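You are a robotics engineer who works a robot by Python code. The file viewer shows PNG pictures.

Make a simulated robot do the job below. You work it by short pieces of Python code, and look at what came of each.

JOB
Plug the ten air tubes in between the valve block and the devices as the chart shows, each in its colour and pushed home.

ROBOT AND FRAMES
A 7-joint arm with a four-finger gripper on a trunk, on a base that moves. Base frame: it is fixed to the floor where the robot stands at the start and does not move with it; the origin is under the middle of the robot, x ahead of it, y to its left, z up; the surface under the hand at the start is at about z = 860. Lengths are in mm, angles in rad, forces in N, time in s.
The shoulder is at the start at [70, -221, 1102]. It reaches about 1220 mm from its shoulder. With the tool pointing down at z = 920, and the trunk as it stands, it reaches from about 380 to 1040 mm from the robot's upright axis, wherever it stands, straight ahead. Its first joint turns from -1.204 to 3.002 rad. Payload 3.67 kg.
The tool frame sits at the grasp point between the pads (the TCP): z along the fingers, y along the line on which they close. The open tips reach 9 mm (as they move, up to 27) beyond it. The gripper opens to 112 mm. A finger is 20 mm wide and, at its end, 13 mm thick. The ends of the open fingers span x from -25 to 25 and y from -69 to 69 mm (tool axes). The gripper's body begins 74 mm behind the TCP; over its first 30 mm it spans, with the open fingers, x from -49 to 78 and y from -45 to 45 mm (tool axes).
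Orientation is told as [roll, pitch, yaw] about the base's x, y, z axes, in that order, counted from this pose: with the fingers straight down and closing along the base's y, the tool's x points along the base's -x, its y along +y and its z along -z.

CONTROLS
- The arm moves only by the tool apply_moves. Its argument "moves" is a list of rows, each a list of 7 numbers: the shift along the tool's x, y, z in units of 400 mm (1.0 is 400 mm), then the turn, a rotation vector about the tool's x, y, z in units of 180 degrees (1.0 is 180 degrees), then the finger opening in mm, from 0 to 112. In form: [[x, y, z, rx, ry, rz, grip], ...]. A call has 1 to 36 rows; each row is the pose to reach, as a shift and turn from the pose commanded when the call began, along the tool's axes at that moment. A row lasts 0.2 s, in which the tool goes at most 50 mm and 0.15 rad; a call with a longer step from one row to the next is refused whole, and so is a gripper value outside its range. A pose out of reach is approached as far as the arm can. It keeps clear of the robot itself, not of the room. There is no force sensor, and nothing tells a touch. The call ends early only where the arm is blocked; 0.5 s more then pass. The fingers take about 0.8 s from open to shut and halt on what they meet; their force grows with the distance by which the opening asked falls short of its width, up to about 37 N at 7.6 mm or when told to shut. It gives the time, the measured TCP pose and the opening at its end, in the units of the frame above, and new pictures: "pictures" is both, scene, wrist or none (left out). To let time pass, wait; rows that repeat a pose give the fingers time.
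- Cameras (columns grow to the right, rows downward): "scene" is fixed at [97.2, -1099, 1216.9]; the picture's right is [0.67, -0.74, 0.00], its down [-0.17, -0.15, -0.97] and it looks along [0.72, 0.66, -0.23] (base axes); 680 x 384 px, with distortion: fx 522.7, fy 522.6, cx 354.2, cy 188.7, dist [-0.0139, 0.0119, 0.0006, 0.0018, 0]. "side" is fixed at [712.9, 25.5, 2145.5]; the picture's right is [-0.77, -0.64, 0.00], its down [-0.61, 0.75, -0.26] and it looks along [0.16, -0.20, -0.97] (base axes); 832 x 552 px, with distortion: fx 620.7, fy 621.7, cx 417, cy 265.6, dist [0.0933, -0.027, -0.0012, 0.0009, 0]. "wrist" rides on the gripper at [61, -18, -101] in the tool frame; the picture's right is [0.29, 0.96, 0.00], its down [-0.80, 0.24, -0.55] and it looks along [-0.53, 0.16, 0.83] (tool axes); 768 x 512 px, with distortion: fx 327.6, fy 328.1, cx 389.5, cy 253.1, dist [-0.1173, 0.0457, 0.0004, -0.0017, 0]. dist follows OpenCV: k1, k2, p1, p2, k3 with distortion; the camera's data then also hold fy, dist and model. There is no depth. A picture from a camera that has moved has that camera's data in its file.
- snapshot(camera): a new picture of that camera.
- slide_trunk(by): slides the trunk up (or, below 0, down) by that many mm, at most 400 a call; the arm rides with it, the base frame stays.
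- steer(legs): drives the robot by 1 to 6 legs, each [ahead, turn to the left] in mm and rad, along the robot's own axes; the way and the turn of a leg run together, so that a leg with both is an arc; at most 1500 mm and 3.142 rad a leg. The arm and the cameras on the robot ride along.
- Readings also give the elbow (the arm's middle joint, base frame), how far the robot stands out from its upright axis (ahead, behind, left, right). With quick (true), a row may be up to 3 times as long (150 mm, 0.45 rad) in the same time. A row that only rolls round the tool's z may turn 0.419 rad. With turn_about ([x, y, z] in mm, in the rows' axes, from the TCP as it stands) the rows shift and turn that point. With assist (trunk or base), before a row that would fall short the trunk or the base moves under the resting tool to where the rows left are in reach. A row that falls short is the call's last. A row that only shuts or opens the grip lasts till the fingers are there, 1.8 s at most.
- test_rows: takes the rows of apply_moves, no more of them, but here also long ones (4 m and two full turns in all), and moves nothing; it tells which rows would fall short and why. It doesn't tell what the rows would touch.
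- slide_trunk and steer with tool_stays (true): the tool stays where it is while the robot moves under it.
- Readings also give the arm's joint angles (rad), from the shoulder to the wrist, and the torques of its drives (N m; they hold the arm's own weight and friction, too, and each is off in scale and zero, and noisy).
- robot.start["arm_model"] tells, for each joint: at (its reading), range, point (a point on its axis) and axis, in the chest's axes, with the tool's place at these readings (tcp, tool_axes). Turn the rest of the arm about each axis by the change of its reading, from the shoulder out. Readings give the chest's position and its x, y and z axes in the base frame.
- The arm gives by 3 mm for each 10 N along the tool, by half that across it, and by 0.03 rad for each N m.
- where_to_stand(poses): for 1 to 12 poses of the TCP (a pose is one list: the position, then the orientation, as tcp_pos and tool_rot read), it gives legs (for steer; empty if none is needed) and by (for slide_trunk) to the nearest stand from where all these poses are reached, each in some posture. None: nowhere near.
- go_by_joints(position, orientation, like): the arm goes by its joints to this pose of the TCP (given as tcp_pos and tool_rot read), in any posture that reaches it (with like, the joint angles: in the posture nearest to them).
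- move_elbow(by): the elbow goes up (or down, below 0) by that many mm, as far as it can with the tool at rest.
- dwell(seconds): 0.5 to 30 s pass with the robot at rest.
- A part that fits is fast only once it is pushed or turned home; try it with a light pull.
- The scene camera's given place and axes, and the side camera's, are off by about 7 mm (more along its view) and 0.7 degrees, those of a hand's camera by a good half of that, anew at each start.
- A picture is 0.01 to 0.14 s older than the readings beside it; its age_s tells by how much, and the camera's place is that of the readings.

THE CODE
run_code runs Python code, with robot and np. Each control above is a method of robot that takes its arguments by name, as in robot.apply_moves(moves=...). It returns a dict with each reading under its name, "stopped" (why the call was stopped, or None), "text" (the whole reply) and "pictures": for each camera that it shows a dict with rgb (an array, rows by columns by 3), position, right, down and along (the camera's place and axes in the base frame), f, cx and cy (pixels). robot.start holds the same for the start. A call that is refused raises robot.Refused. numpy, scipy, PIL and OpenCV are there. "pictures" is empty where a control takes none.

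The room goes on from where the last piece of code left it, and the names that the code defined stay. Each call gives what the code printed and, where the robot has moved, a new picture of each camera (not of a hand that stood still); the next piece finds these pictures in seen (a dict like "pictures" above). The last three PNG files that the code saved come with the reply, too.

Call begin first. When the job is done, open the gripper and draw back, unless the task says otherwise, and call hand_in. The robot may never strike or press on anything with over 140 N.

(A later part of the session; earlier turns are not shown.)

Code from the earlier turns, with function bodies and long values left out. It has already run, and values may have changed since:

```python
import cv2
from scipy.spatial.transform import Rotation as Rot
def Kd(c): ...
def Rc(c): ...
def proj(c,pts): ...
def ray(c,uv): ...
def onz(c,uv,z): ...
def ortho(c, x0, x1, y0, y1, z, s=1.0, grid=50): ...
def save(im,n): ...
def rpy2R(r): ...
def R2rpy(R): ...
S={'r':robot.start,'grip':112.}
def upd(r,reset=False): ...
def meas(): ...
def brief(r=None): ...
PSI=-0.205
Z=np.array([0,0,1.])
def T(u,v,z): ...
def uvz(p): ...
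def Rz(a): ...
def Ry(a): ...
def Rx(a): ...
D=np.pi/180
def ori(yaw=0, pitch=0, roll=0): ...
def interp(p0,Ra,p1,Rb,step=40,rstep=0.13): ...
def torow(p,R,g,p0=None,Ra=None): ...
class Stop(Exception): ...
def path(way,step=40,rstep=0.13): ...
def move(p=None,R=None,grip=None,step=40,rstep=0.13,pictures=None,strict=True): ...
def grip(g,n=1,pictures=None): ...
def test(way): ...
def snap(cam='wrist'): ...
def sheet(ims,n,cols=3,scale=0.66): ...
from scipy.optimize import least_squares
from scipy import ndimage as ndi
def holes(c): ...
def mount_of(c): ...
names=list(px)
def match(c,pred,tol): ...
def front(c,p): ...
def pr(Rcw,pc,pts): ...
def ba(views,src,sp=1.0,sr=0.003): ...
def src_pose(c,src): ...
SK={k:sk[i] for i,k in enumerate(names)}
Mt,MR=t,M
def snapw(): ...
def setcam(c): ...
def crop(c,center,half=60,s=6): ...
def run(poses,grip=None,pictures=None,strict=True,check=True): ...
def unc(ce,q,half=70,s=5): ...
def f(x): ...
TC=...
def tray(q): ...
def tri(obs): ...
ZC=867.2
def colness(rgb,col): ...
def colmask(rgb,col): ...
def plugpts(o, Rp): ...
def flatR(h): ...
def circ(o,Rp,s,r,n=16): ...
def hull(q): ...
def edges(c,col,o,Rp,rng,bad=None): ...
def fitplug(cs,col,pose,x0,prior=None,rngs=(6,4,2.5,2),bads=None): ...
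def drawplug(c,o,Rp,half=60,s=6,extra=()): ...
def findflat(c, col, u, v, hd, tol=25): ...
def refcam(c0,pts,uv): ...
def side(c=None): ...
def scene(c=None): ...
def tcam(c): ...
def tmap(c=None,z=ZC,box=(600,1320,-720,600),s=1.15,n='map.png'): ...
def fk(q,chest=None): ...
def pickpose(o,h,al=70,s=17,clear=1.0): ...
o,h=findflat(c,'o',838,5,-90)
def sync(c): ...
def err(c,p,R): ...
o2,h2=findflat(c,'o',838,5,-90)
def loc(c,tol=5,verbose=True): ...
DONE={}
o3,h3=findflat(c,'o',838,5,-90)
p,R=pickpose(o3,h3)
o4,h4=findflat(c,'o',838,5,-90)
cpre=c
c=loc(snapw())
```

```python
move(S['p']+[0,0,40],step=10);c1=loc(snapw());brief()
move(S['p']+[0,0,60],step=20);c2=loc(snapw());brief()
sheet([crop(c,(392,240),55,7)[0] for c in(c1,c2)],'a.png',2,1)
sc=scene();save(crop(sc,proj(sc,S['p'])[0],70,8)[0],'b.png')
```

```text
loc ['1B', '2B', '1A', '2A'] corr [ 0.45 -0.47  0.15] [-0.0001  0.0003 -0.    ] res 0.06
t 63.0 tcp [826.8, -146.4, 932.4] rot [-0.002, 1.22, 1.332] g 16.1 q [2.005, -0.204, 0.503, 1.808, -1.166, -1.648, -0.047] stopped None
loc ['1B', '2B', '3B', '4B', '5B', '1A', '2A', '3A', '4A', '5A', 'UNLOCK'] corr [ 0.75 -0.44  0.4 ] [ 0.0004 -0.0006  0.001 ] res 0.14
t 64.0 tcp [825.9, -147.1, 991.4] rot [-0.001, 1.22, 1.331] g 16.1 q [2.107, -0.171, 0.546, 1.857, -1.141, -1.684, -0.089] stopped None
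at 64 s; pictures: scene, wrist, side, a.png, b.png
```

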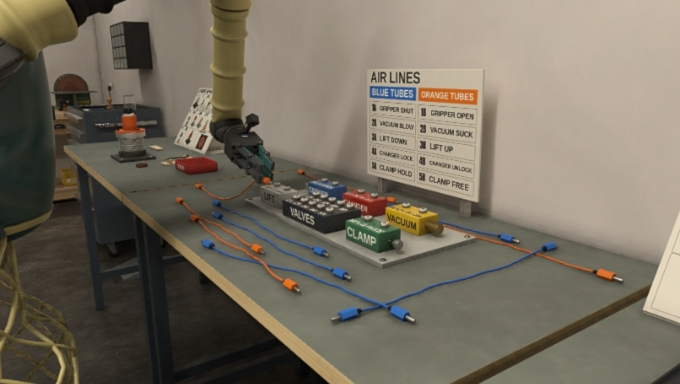

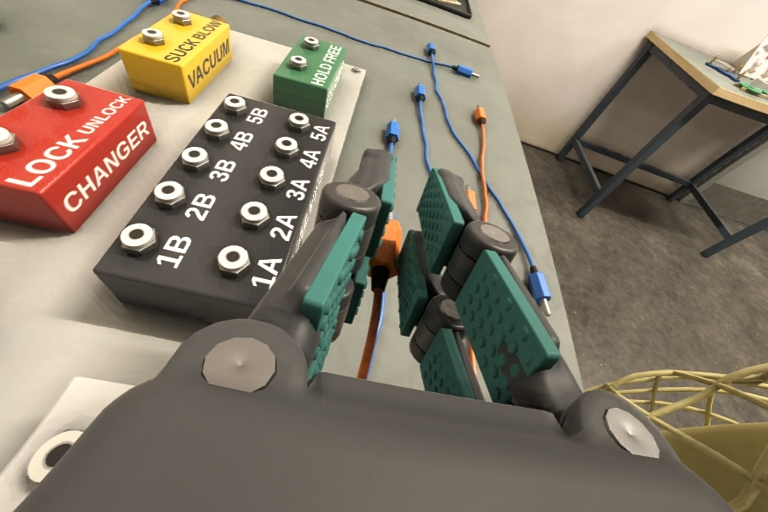

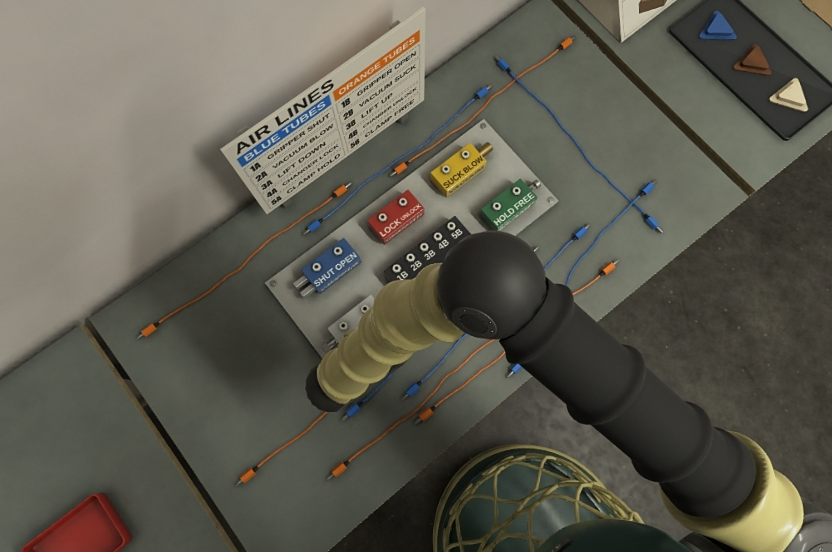

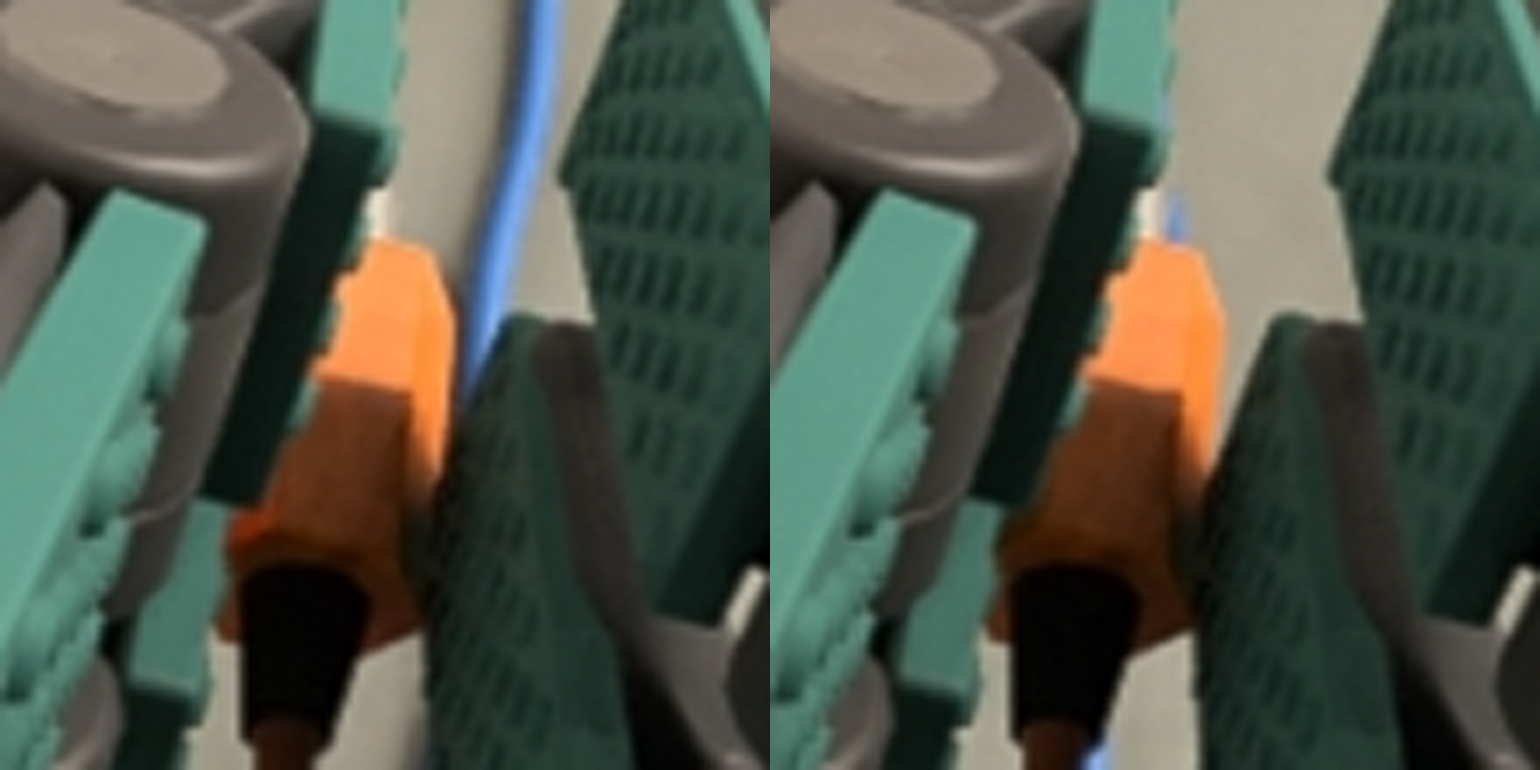

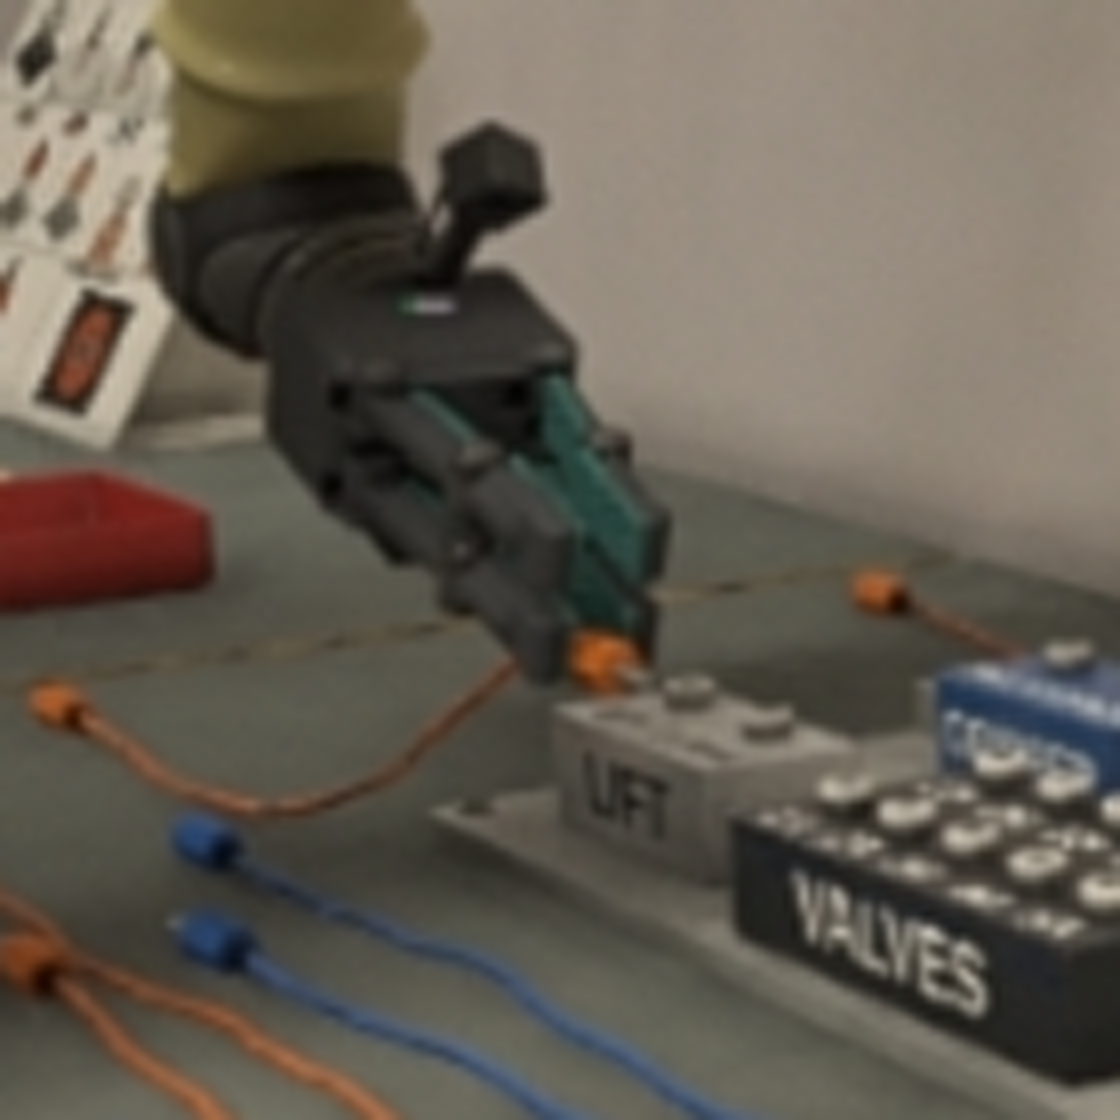

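```python
def toolcam(c): 
    t=dict(TC);t['rgb']=c['rgb'];return t
def fingermask(rgb,it=2):
    f=cv2.GaussianBlur(rgb,(0,0),0.7).astype(float)
    g=(f[...,1]>1.25*f[...,0]+2)&(f[...,2]<1.15*f[...,1])
    return ndi.binary_dilation(g,iterations=it)
def handfit(c,col,o0,Rp0,sd=(2,0.4,0.6,0.15,0.026,0.026),show=True):
    # offsets along plug axis, lateral, third; turns (about the grip point) roll, pitch, yaw
    sd=np.array(sd)
    def pose(x):
        Rp=Rp0@Rot.from_rotvec([0,x[4],x[5]]).as_matrix()@Rx(x[3]);g=o0-19*Rp0[:,0]+Rp0@x[:3]
        return g+19*Rp[:,0],Rp
    t=toolcam(c)
    x,e,n=fitplug([t],col,pose,np.zeros(6),lambda x:x/sd*1.5,rngs=(4,3,2,2),bads=[fingermask(c['rgb'])])
    o,Rp=pose(x);print('hand: shift',x[:3].round(2),'turn deg',(x[3:]/D).round(1),'res',round(e,2),n,'tip',(o+16*Rp[:,0]).round(2))
    return o,Rp
def inhand_prior(cg,o,h,al=70):
    Rp=cg['R'].T@flatR(h);ot=cg['R'].T@(o-cg['p'])
    a=np.arctan2(Rp[0,0],Rp[2,0]);d=np.array([np.sin(a),0,np.cos(a)]);l=np.array([0,np.sign(Rp[1,1]),0])
    ot[1]=0
    return ot,np.c_[d,l,np.cross(d,l)]
H0=inhand_prior(cpre,o4,h4);print(H0)
H=handfit(c1,'o',*H0);H2=handfit(c2,'o',*H0)
def inspose(k,H,yaw,hgt,off=(0,0)):
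    # hgt: height of the pin tip over the socket top
    o,Rp=H;R=ori(yaw,-20);d=R@Rp[:,0];ax=np.cross(d,-Z);R=Rot.from_rotvec(ax/np.linalg.norm(ax)*np.arcsin(np.linalg.norm(ax))).as_matrix()@R
    return SK[k]+T(off[0],off[1],hgt+16)-R@o,R
p,R=inspose('1B',H,0,25)
way=[(T(860,20,1040),ori(90,25)),(T(900,10,1060),ori(45,-10)),(p+[0,0,50],R),(p,R)]
run(path(way,30,0.1));brief();c3=loc(snapw());print(err(c3,p,R));H3=handfit(c3,'o',*H0)
sheet([drawplug(toolcam(c1),*H,55,7),drawplug(toolcam(c3),*H3,55,7)],'a.png',2,1)
```

```text
(array([-14.73103049,   0.        ,  39.10745445]), array([[ 0.3375892 ,  0.        ,  0.94129354],
       [ 0.        , -1.        ,  0.        ],
       [ 0.94129354,  0.        , -0.3375892 ]]))
hand: shift [ 0.04  0.08 -0.04] turn deg [-3.2 -0.1 -0.9] res 0.12 32 tip [-9.27  0.48 54.19]
hand: shift [ 0.19  0.05 -0.08] turn deg [-0.8  0.3 -0.1] res 0.12 34 tip [-9.540e+00  3.000e-02  5.444e+01]
t 70.5 tcp [922.3, -193.2, 989.2] rot [-0.017, -0.344, -0.199] g 16.1 q [2.313, 0.353, 0.494, 2.079, -1.66, -0.609, 1.56] stopped None
loc ['2B', '3B', '4B', '5B', '1A', '2A', '3A', 'UNLOCK', 'SUCK', 'UP', 'DOWN'] corr [1.44 0.48 0.39] [ 0.0001 -0.0015 -0.0002] res 0.18
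(array([ 2.1 , -0.2 , -2.05]), array([0.0004, 0.0008, 0.001 ]))
hand: shift [ 0.13  0.05 -0.15] turn deg [-1.   0.9 -0.1] res 0.16 44 tip [-9.93 -0.   54.51]
at 70 s; pictures: scene, wrist, side, a.png
```

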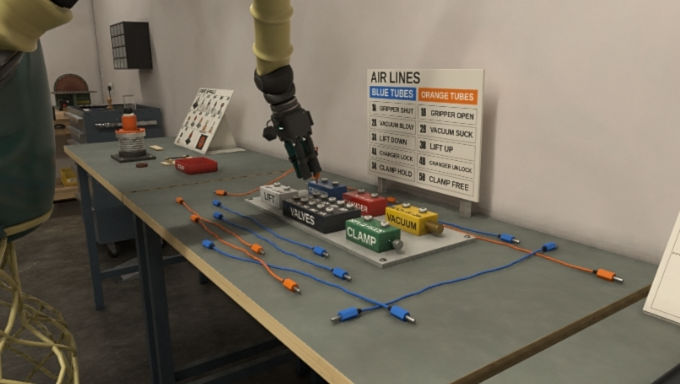

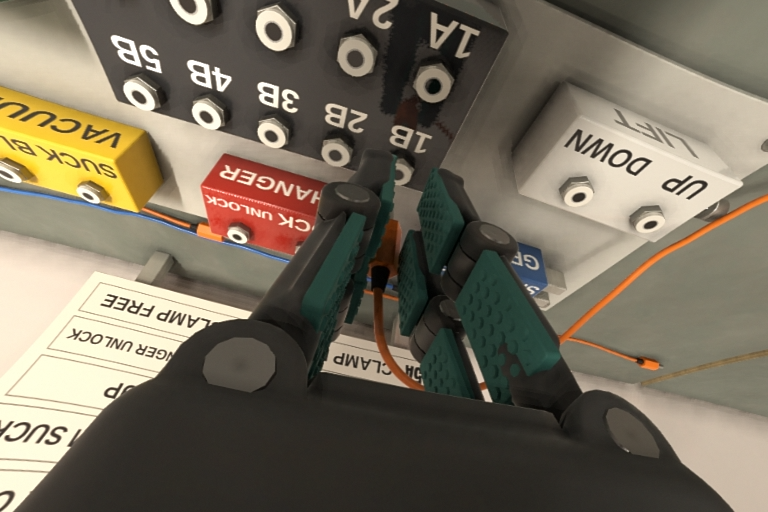

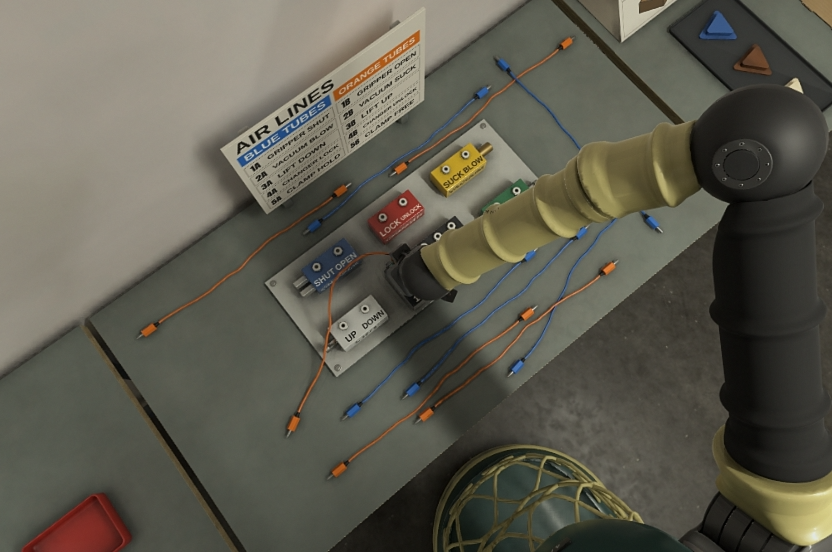

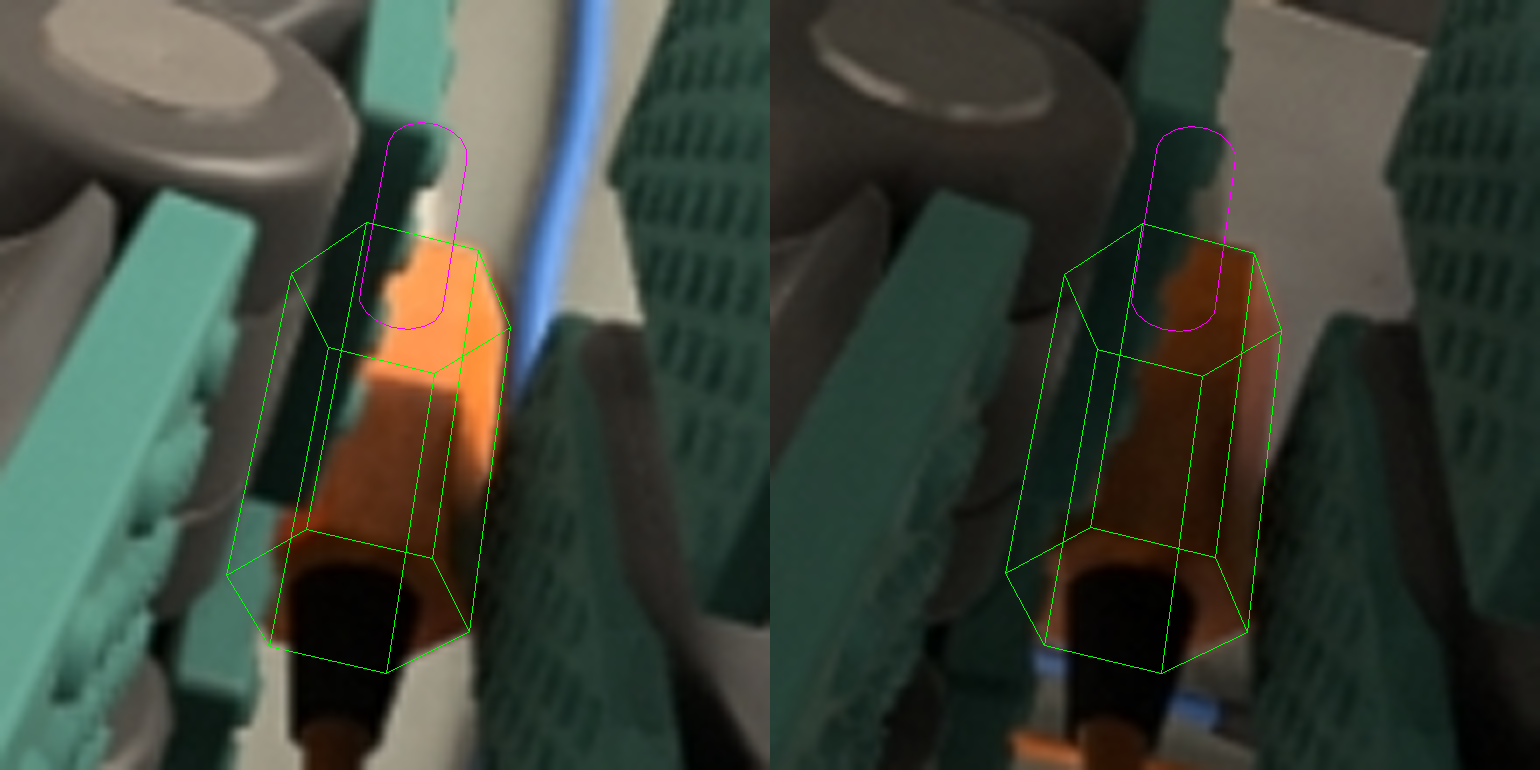

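```python
H=H2
def tipstate(c,H,k):
    o,Rp=H;tip=c['p']+c['R']@(o+16*Rp[:,0]);return uvz(tip-SK[k]),np.round(uvz(c['R']@Rp[:,0])[:2]/D,2)
def sockcirc(k,r=3.5,dz=0): 
    a=np.arange(24)*np.pi/12;return SK[k]+np.c_[r*np.cos(a),r*np.sin(a),dz+0*a]
def insview(c,H,k,half=55,s=6):
    im=drawplug(c,c['p']+c['R']@H[0],c['R']@H[1],half,s,[sockcirc(k)])
    return im
def plain(c,H,half=55,s=6,gain=1.0):
    im=crop(c,proj(TC,H[0]-8*H[1][:,0])[0],half,s)[0]
    return (255*(im/255.)**0.65).astype('u1')
sync(c3)
for i in range(2):
    p,R=inspose('1B',H,0,3);move(p,R,step=8);c=loc(snapw());print(tipstate(c,H,'1B'));sync(c)
ims=[plain(c,H)]
p,R=inspose('1B',H,0,3)
for hg in(-1,-4):
    move(p+[0,0,hg-3],R,step=2);c=loc(snapw());print(hg,tipstate(c,H,'1B'),S['r']['joint torques'],S['r']['gripper_width']);handfit(c,'o',*H);ims.append(plain(c,H))
ims.append(insview(c,H,'1B'))
sheet(ims,'a.png',2,1)
```

```text
loc ['3B', '4B', '5B', '1A', '2A', '3A', '4A', 'UNLOCK', 'UP', 'DOWN'] corr [0.6  0.64 0.45] [-0.0008 -0.0009 -0.0002] res 0.17
(array([-1.5476597 ,  0.50171094,  3.32343381]), array([-0.1 ,  0.32]))
loc ['3B', '4B', '5B', '1A', '2A', '3A', '4A', 'UNLOCK', 'UP', 'DOWN'] corr [-0.62 -0.05  0.72] [ 0.0005 -0.0001 -0.0007] res 0.25
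(array([1.25655331, 0.23141485, 3.5406499 ]), array([0.27, 0.03]))
loc ['3B', '4B', '5B', '2A', '3A', '4A', 'UNLOCK', 'UP', 'DOWN'] corr [-0.32  0.04  0.04] [-0.0002 -0.0017 -0.0005] res 0.17
-1 (array([-0.71737177, -0.04047702, -1.23317547]), array([-0.25, -0.05])) [34.55, -2.43, 11.53, -5.93, -0.09, 0.08, 0.09] 16.1
hand: shift [-0.04  0.02 -0.09] turn deg [-1.1  0.6 -0.2] res 0.14 44 tip [-9.97  0.15 54.55]
loc ['3B', '4B', '5B', '2A', '3A', '4A', 'UNLOCK', 'UP', 'DOWN'] corr [-0.51  0.29 -0.38] [ 0.0003 -0.0002  0.0001] res 0.09
-4 (array([ 0.0521556 ,  0.29546601, -3.69680854]), array([-0.16, -0.04])) [33.52, -2.34, 10.66, -5.02, 0.46, 0.1, 0.02] 16.1
hand: shift [-0.05 -0.01 -0.09] turn deg [-0.7  0.8 -0.2] res 0.12 44 tip [-10.07   0.2   54.58]
at 74 s; pictures: scene, wrist, side, a.png
```

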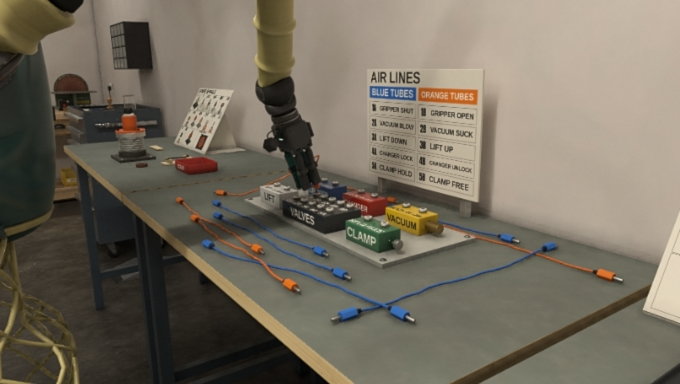

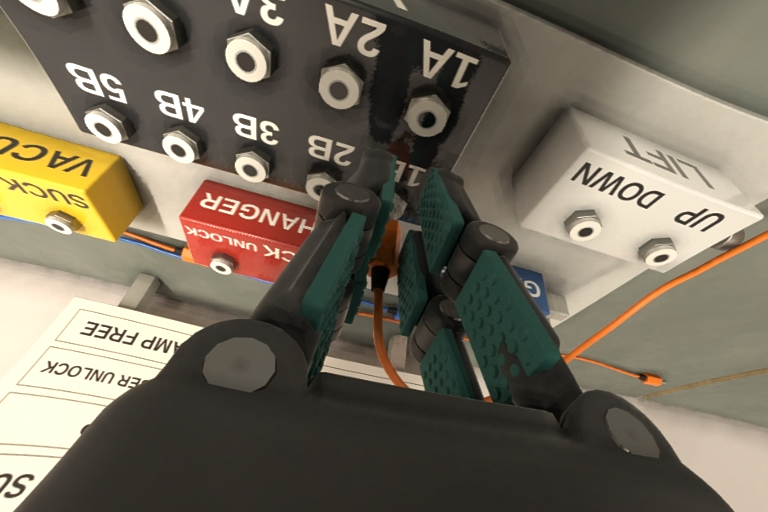

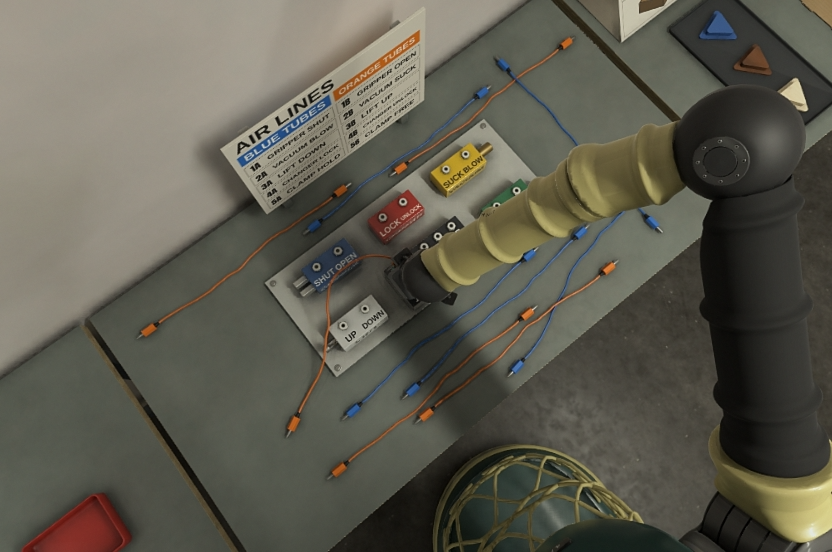

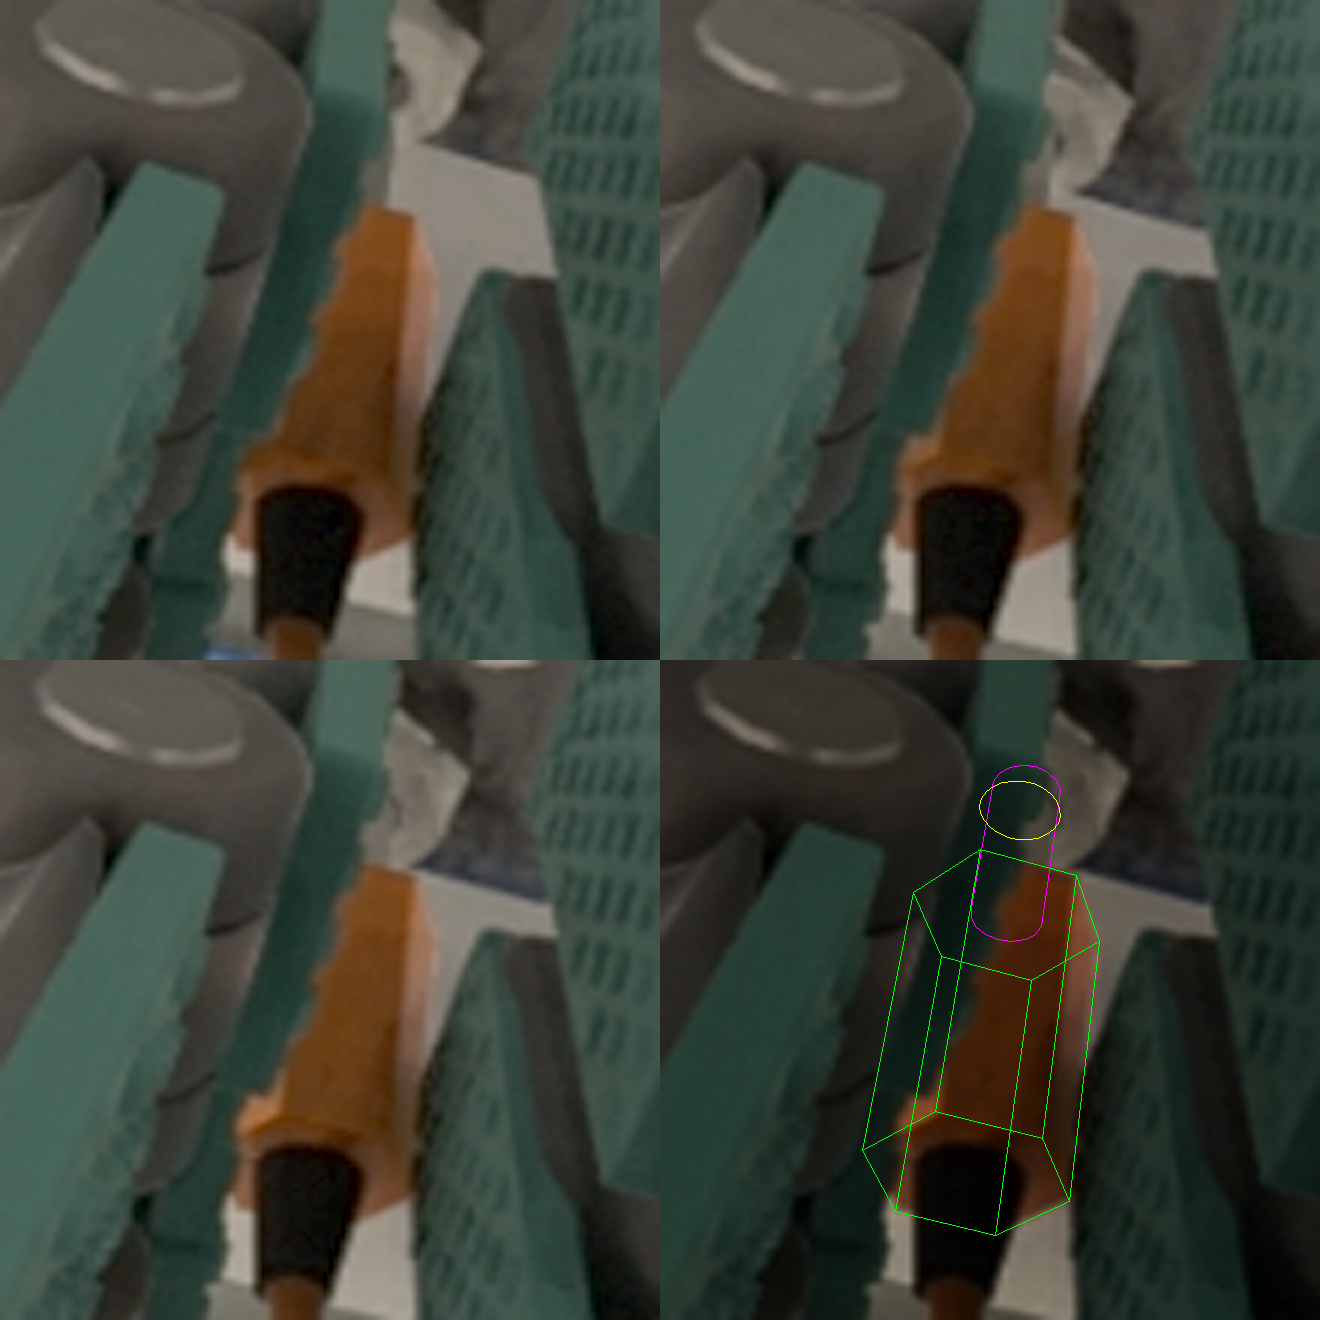

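```python
def force(tau0,pt=None):
    p,R,pts,axs=fk(S['r']['joint angles']);pt=p if pt is None else pt
    J=np.cross(axs,pt-pts)/1000
    w=np.array([1,1,1,1,2,2,2.])
    F=np.linalg.lstsq(J*w[:,None],-(np.array(S['r']['joint torques'])-tau0)*w,rcond=None)[0]
    return np.round(uvz(F),1)
tau0=np.array([34.55,-2.43,11.53,-5.93,-0.09,0.08,0.09])
ims=[]
for hg in(-7,-10,-13,-16,-18):
    move(p+[0,0,hg-3],R,step=2);c=loc(snapw(),verbose=False);ts=tipstate(c,H,'1B');F=force(tau0)
    print(hg,ts[0].round(2),ts[1],F,S['r']['gripper_width']);handfit(c,'o',*H);ims.append(plain(c,H,45,5))
    if F[2]>25: break
sheet(ims,'a.png',3,1)
```

```text
-7 [ 0.11  0.29 -6.02] [ 0.25 -0.07] [2.2 0.4 2.1] 16.1
hand: shift [ 0.02 -0.01 -0.08] turn deg [ 0.   0.9 -0.2] res 0.17 44 tip [-10.12   0.18  54.66]
-10 [-0.03  0.26 -8.97] [ 0.18 -0.03] [ 0.8 -0.3  3. ] 16.1
hand: shift [ 0.02 -0.05 -0.07] turn deg [ 0.2  0.6 -0.1] res 0.15 44 tip [-9.95  0.15 54.61]
-13 [ -0.03   0.23 -10.49] [0.36 0.11] [2.1 3.6 4.8] 16.1
hand: shift [ 0.04 -0.08 -0.08] turn deg [ 0.2  0.8 -0.1] res 0.17 44 tip [-10.08   0.19  54.67]
-16 [-1.00e-02  2.40e-01 -1.18e+01] [0.5  0.05] [0.5 1.7 9.1] 16.1
hand: shift [ 0.03 -0.06 -0.06] turn deg [ 0.1  1.1 -0.3] res 0.21 44 tip [-10.22   0.27  54.7 ]
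-18 [-1.000e-02  1.800e-01 -1.468e+01] [0.53 0.18] [1.6 3.5 7.8] 16.1
hand: shift [-0.01 -0.07 -0.09] turn deg [ 0.   0.8 -0.2] res 0.16 44 tip [-10.06   0.23  54.61]
at 77 s; pictures: scene, wrist, side, a.png
```

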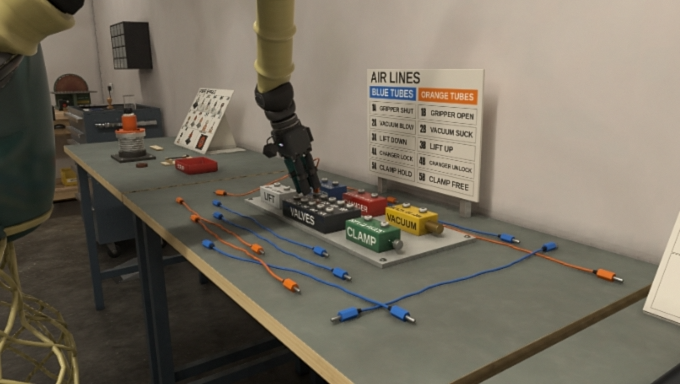

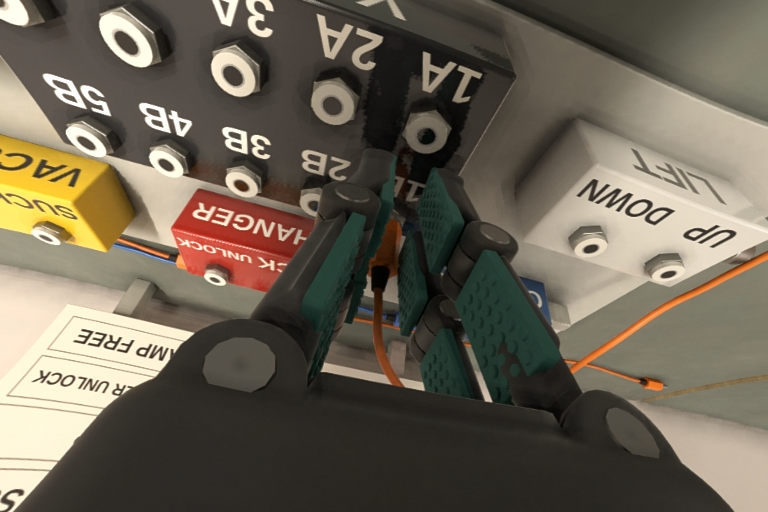

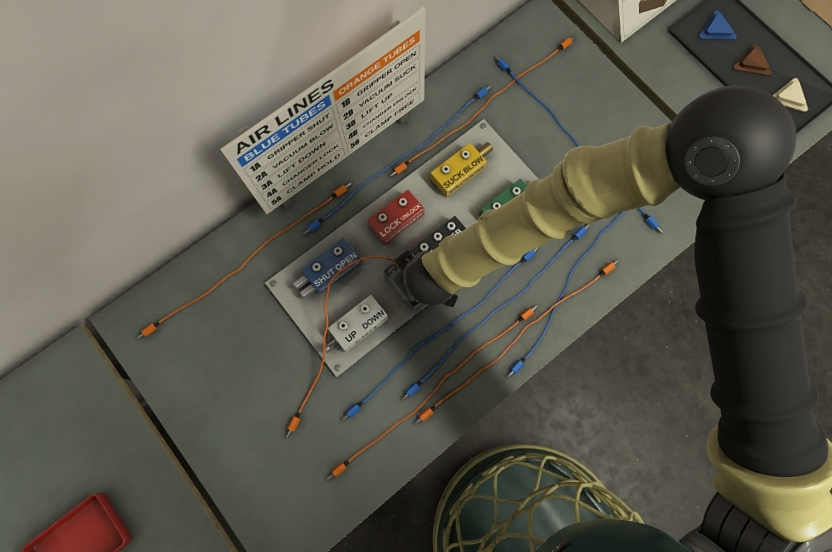

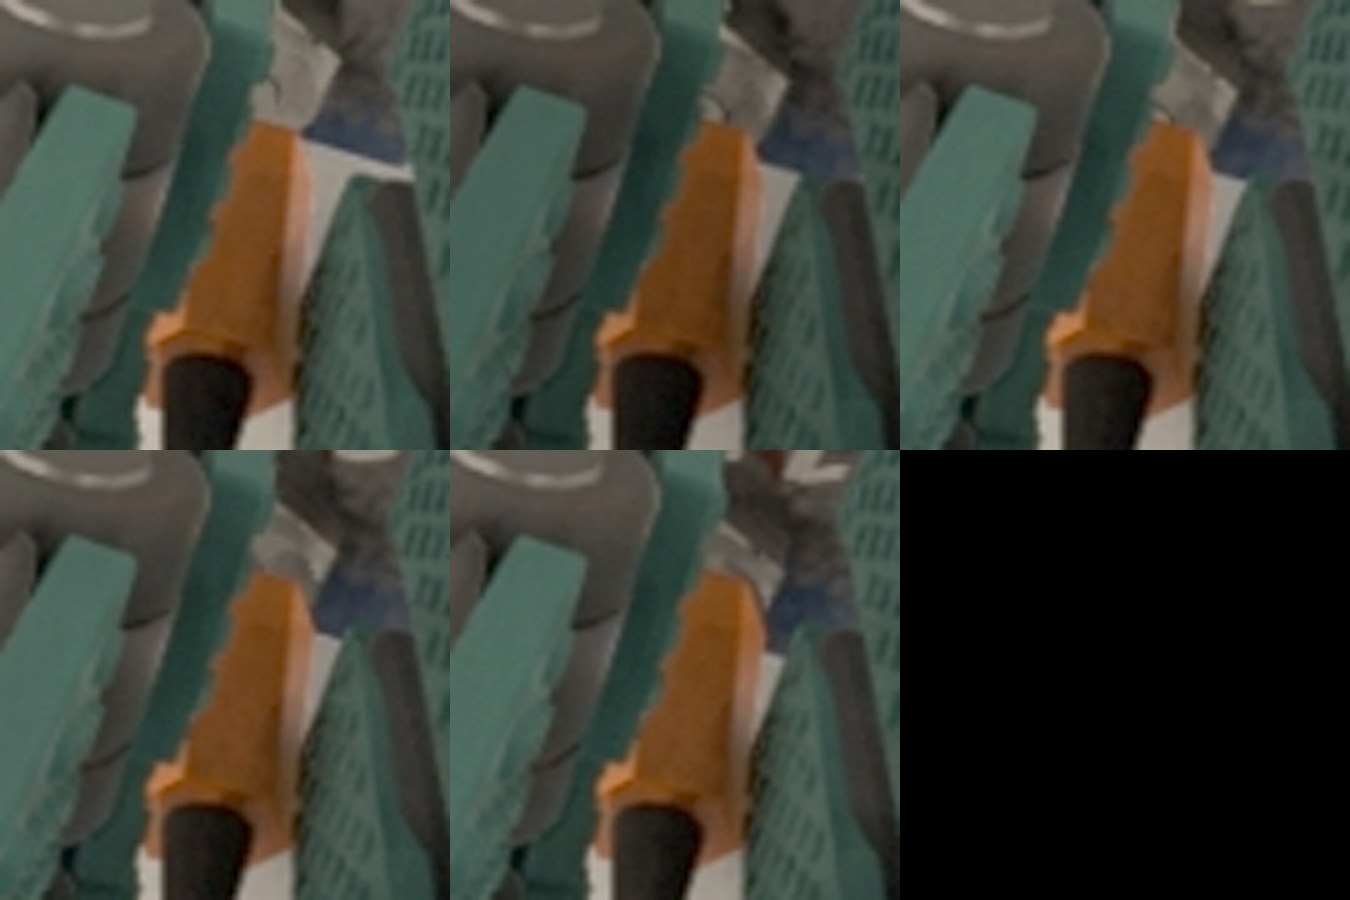

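```python
ims=[]
for hg in(-20,-22,-24,-16,-13,-16):
    move(p+[0,0,hg-3],R,step=2,strict=False);c=loc(snapw(),verbose=False);ts=tipstate(c,H,'1B');F=force(tau0)
    print(hg,ts[0].round(2),ts[1],F,S['r']['gripper_width']);handfit(c,'o',*H);ims.append(plain(c,H,45,5))
sheet(ims,'a.png',3,1)
```

```text
-20 [  0.     0.17 -15.8 ] [0.59 0.2 ] [1.5 4.1 7.6] 16.1
hand: shift [ 0.02 -0.03 -0.06] turn deg [-0.8  0.4  0. ] res 0.16 45 tip [-9.82  0.06 54.56]
-22 [ 1.00e-02  1.60e-01 -1.62e+01] [0.66 0.22] [ 0.5  3.5 12.8] 16.1
hand: shift [-0.05 -0.03 -0.07] turn deg [-1.6  0.5  0. ] res 0.14 45 tip [-9.890e+00  5.000e-02  5.451e+01]
-24 [  0.03   0.15 -16.21] [0.76 0.23] [ 0.3  3.3 14.7] 16.1
hand: shift [-0.06  0.02 -0.11] turn deg [-1.6  0.5 -0.3] res 0.18 44 tip [-9.93  0.21 54.52]
-16 [ -0.12   0.08 -16.23] [0.26 0.12] [ 3.6  3.1 -0.7] 16.1
hand: shift [-0.08  0.02 -0.13] turn deg [-2.2  0.6 -0.6] res 0.16 45 tip [-10.03   0.35  54.52]
-13 [ -0.29   0.06 -16.24] [-0.02  0.15] [ 4.   4.6 -4.8] 16.1
hand: shift [-0.01 -0.05 -0.07] turn deg [-1.7  1.2 -0.4] res 0.13 46 tip [-10.3    0.31  54.68]
-16 [ -0.34   0.03 -16.22] [0.02 0.2 ] [1.4 5.6 1.5] 16.1
hand: shift [-0.09  0.01 -0.11] turn deg [-2.   0.8 -0.5] res 0.13 45 tip [-10.14   0.31  54.55]
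at 80 s; pictures: scene, wrist, side, a.png
```

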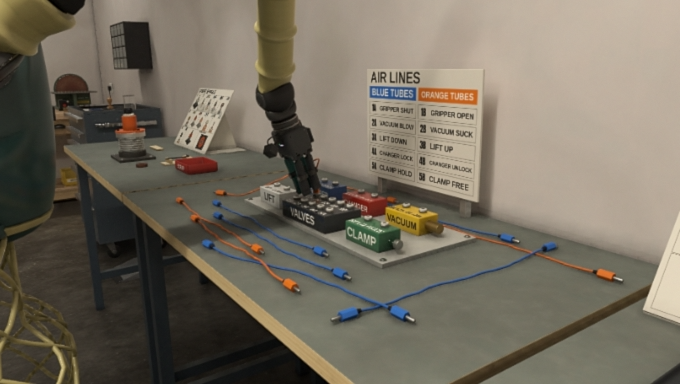

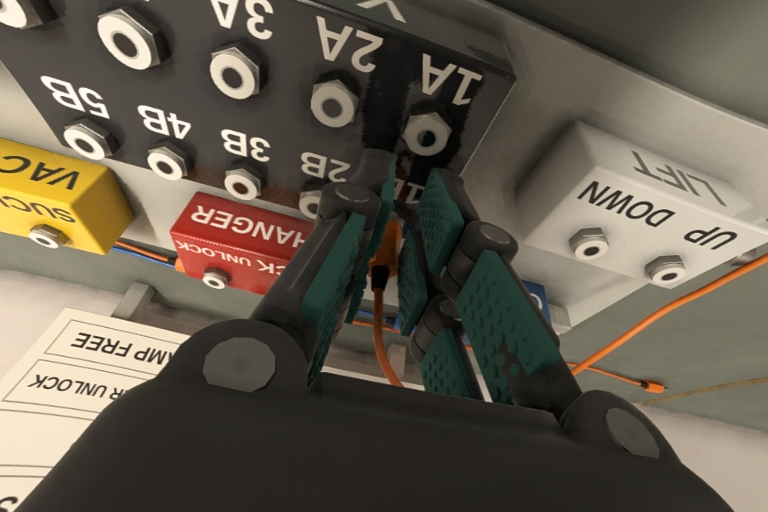

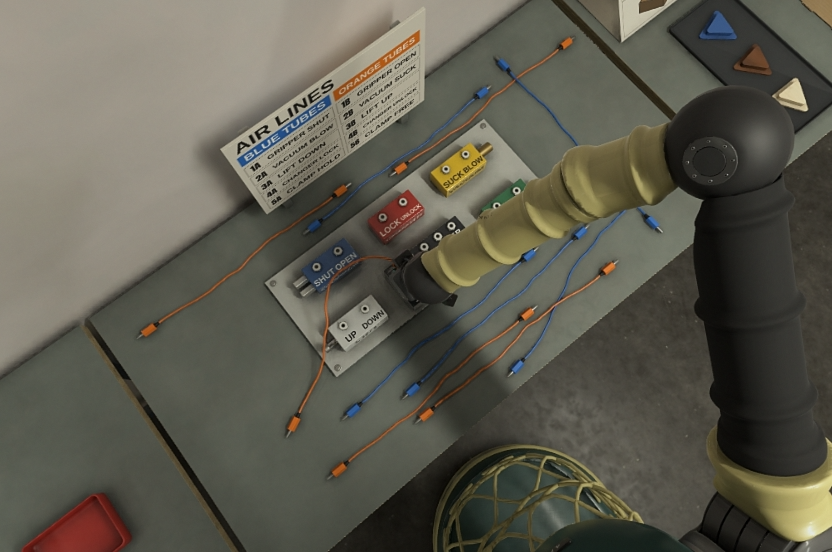

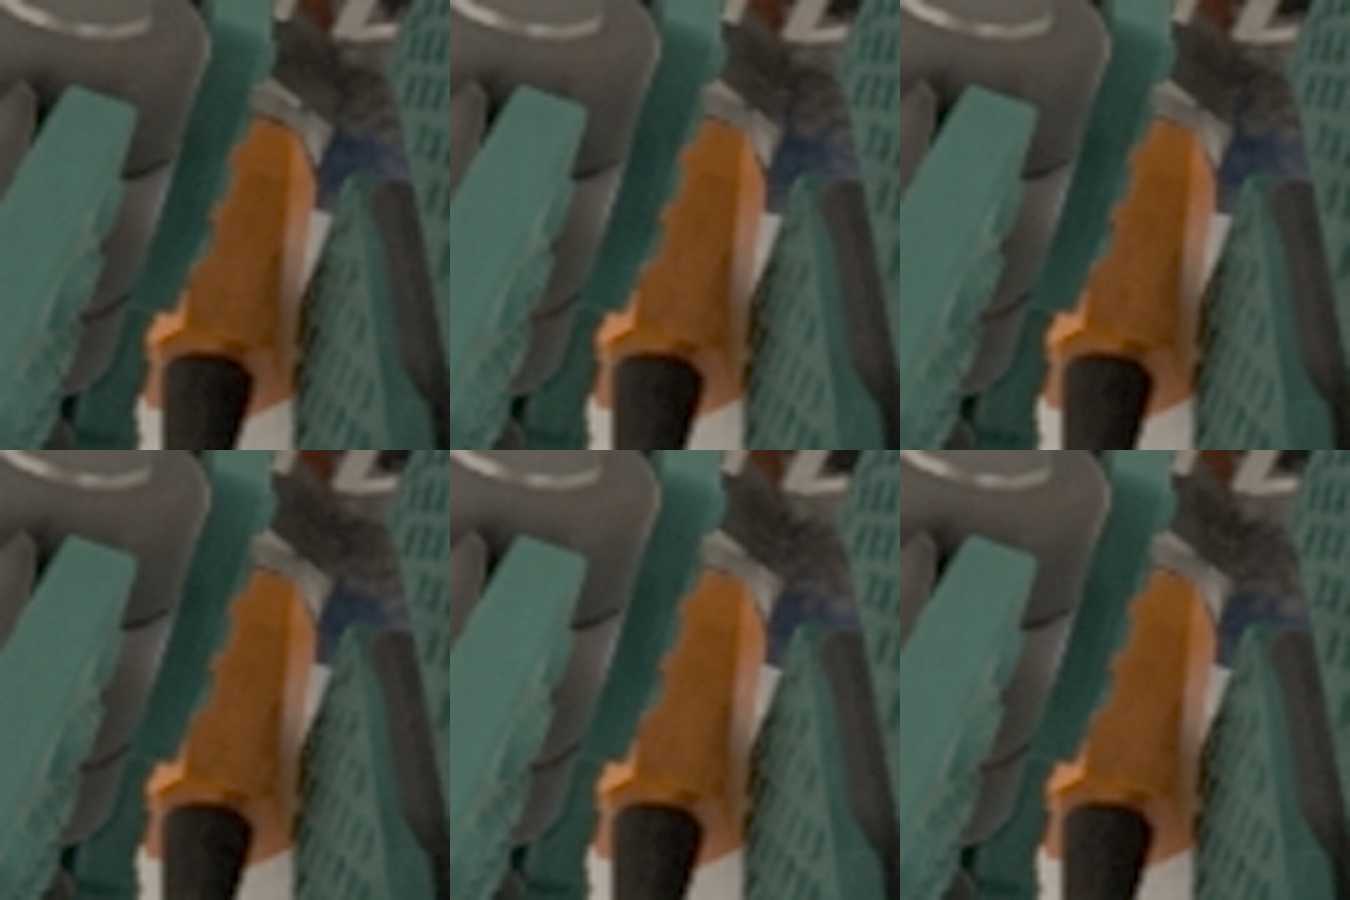

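```python
DONE['1B']='o'
grip(26)
move(S['p']+T(-25,0,25),step=10);c=loc(snapw());
move(S['p']+T(-90,-30,60),step=30);c=loc(snapw());cA=c
move(T(760,-250,1100),ori(0,-10));brief()
tmap();sc=scene();save(cv2.resize(sc['rgb'][100:340,150:560],None,fx=3.5,fy=3.5,interpolation=cv2.INTER_CUBIC),'sc.png');save(cA['rgb'],'a.png')
```

```text
loc ['3B', '4B', '5B', '1A', '2A', '3A', '4A', '5A', 'UNLOCK', 'UP', 'DOWN'] corr [ 0.28 -0.54  0.73] [-0.     -0.0008 -0.0011] res 0.13
loc ['4B', '5B', '1A', '4A', '5A', 'HOLD', 'FREE'] corr [-0.64 -0.06  0.9 ] [ 0.0002 -0.0001 -0.0004] res 0.12
t 87.2 tcp [690.4, -399.1, 1100.0] rot [-0.002, -0.178, -0.201] g 25.7 q [2.93, 1.178, 0.206, 2.384, -1.459, -1.171, 0.913] stopped None
at 87 s; pictures: scene, wrist, side, map.png, sc.png, a.png
```

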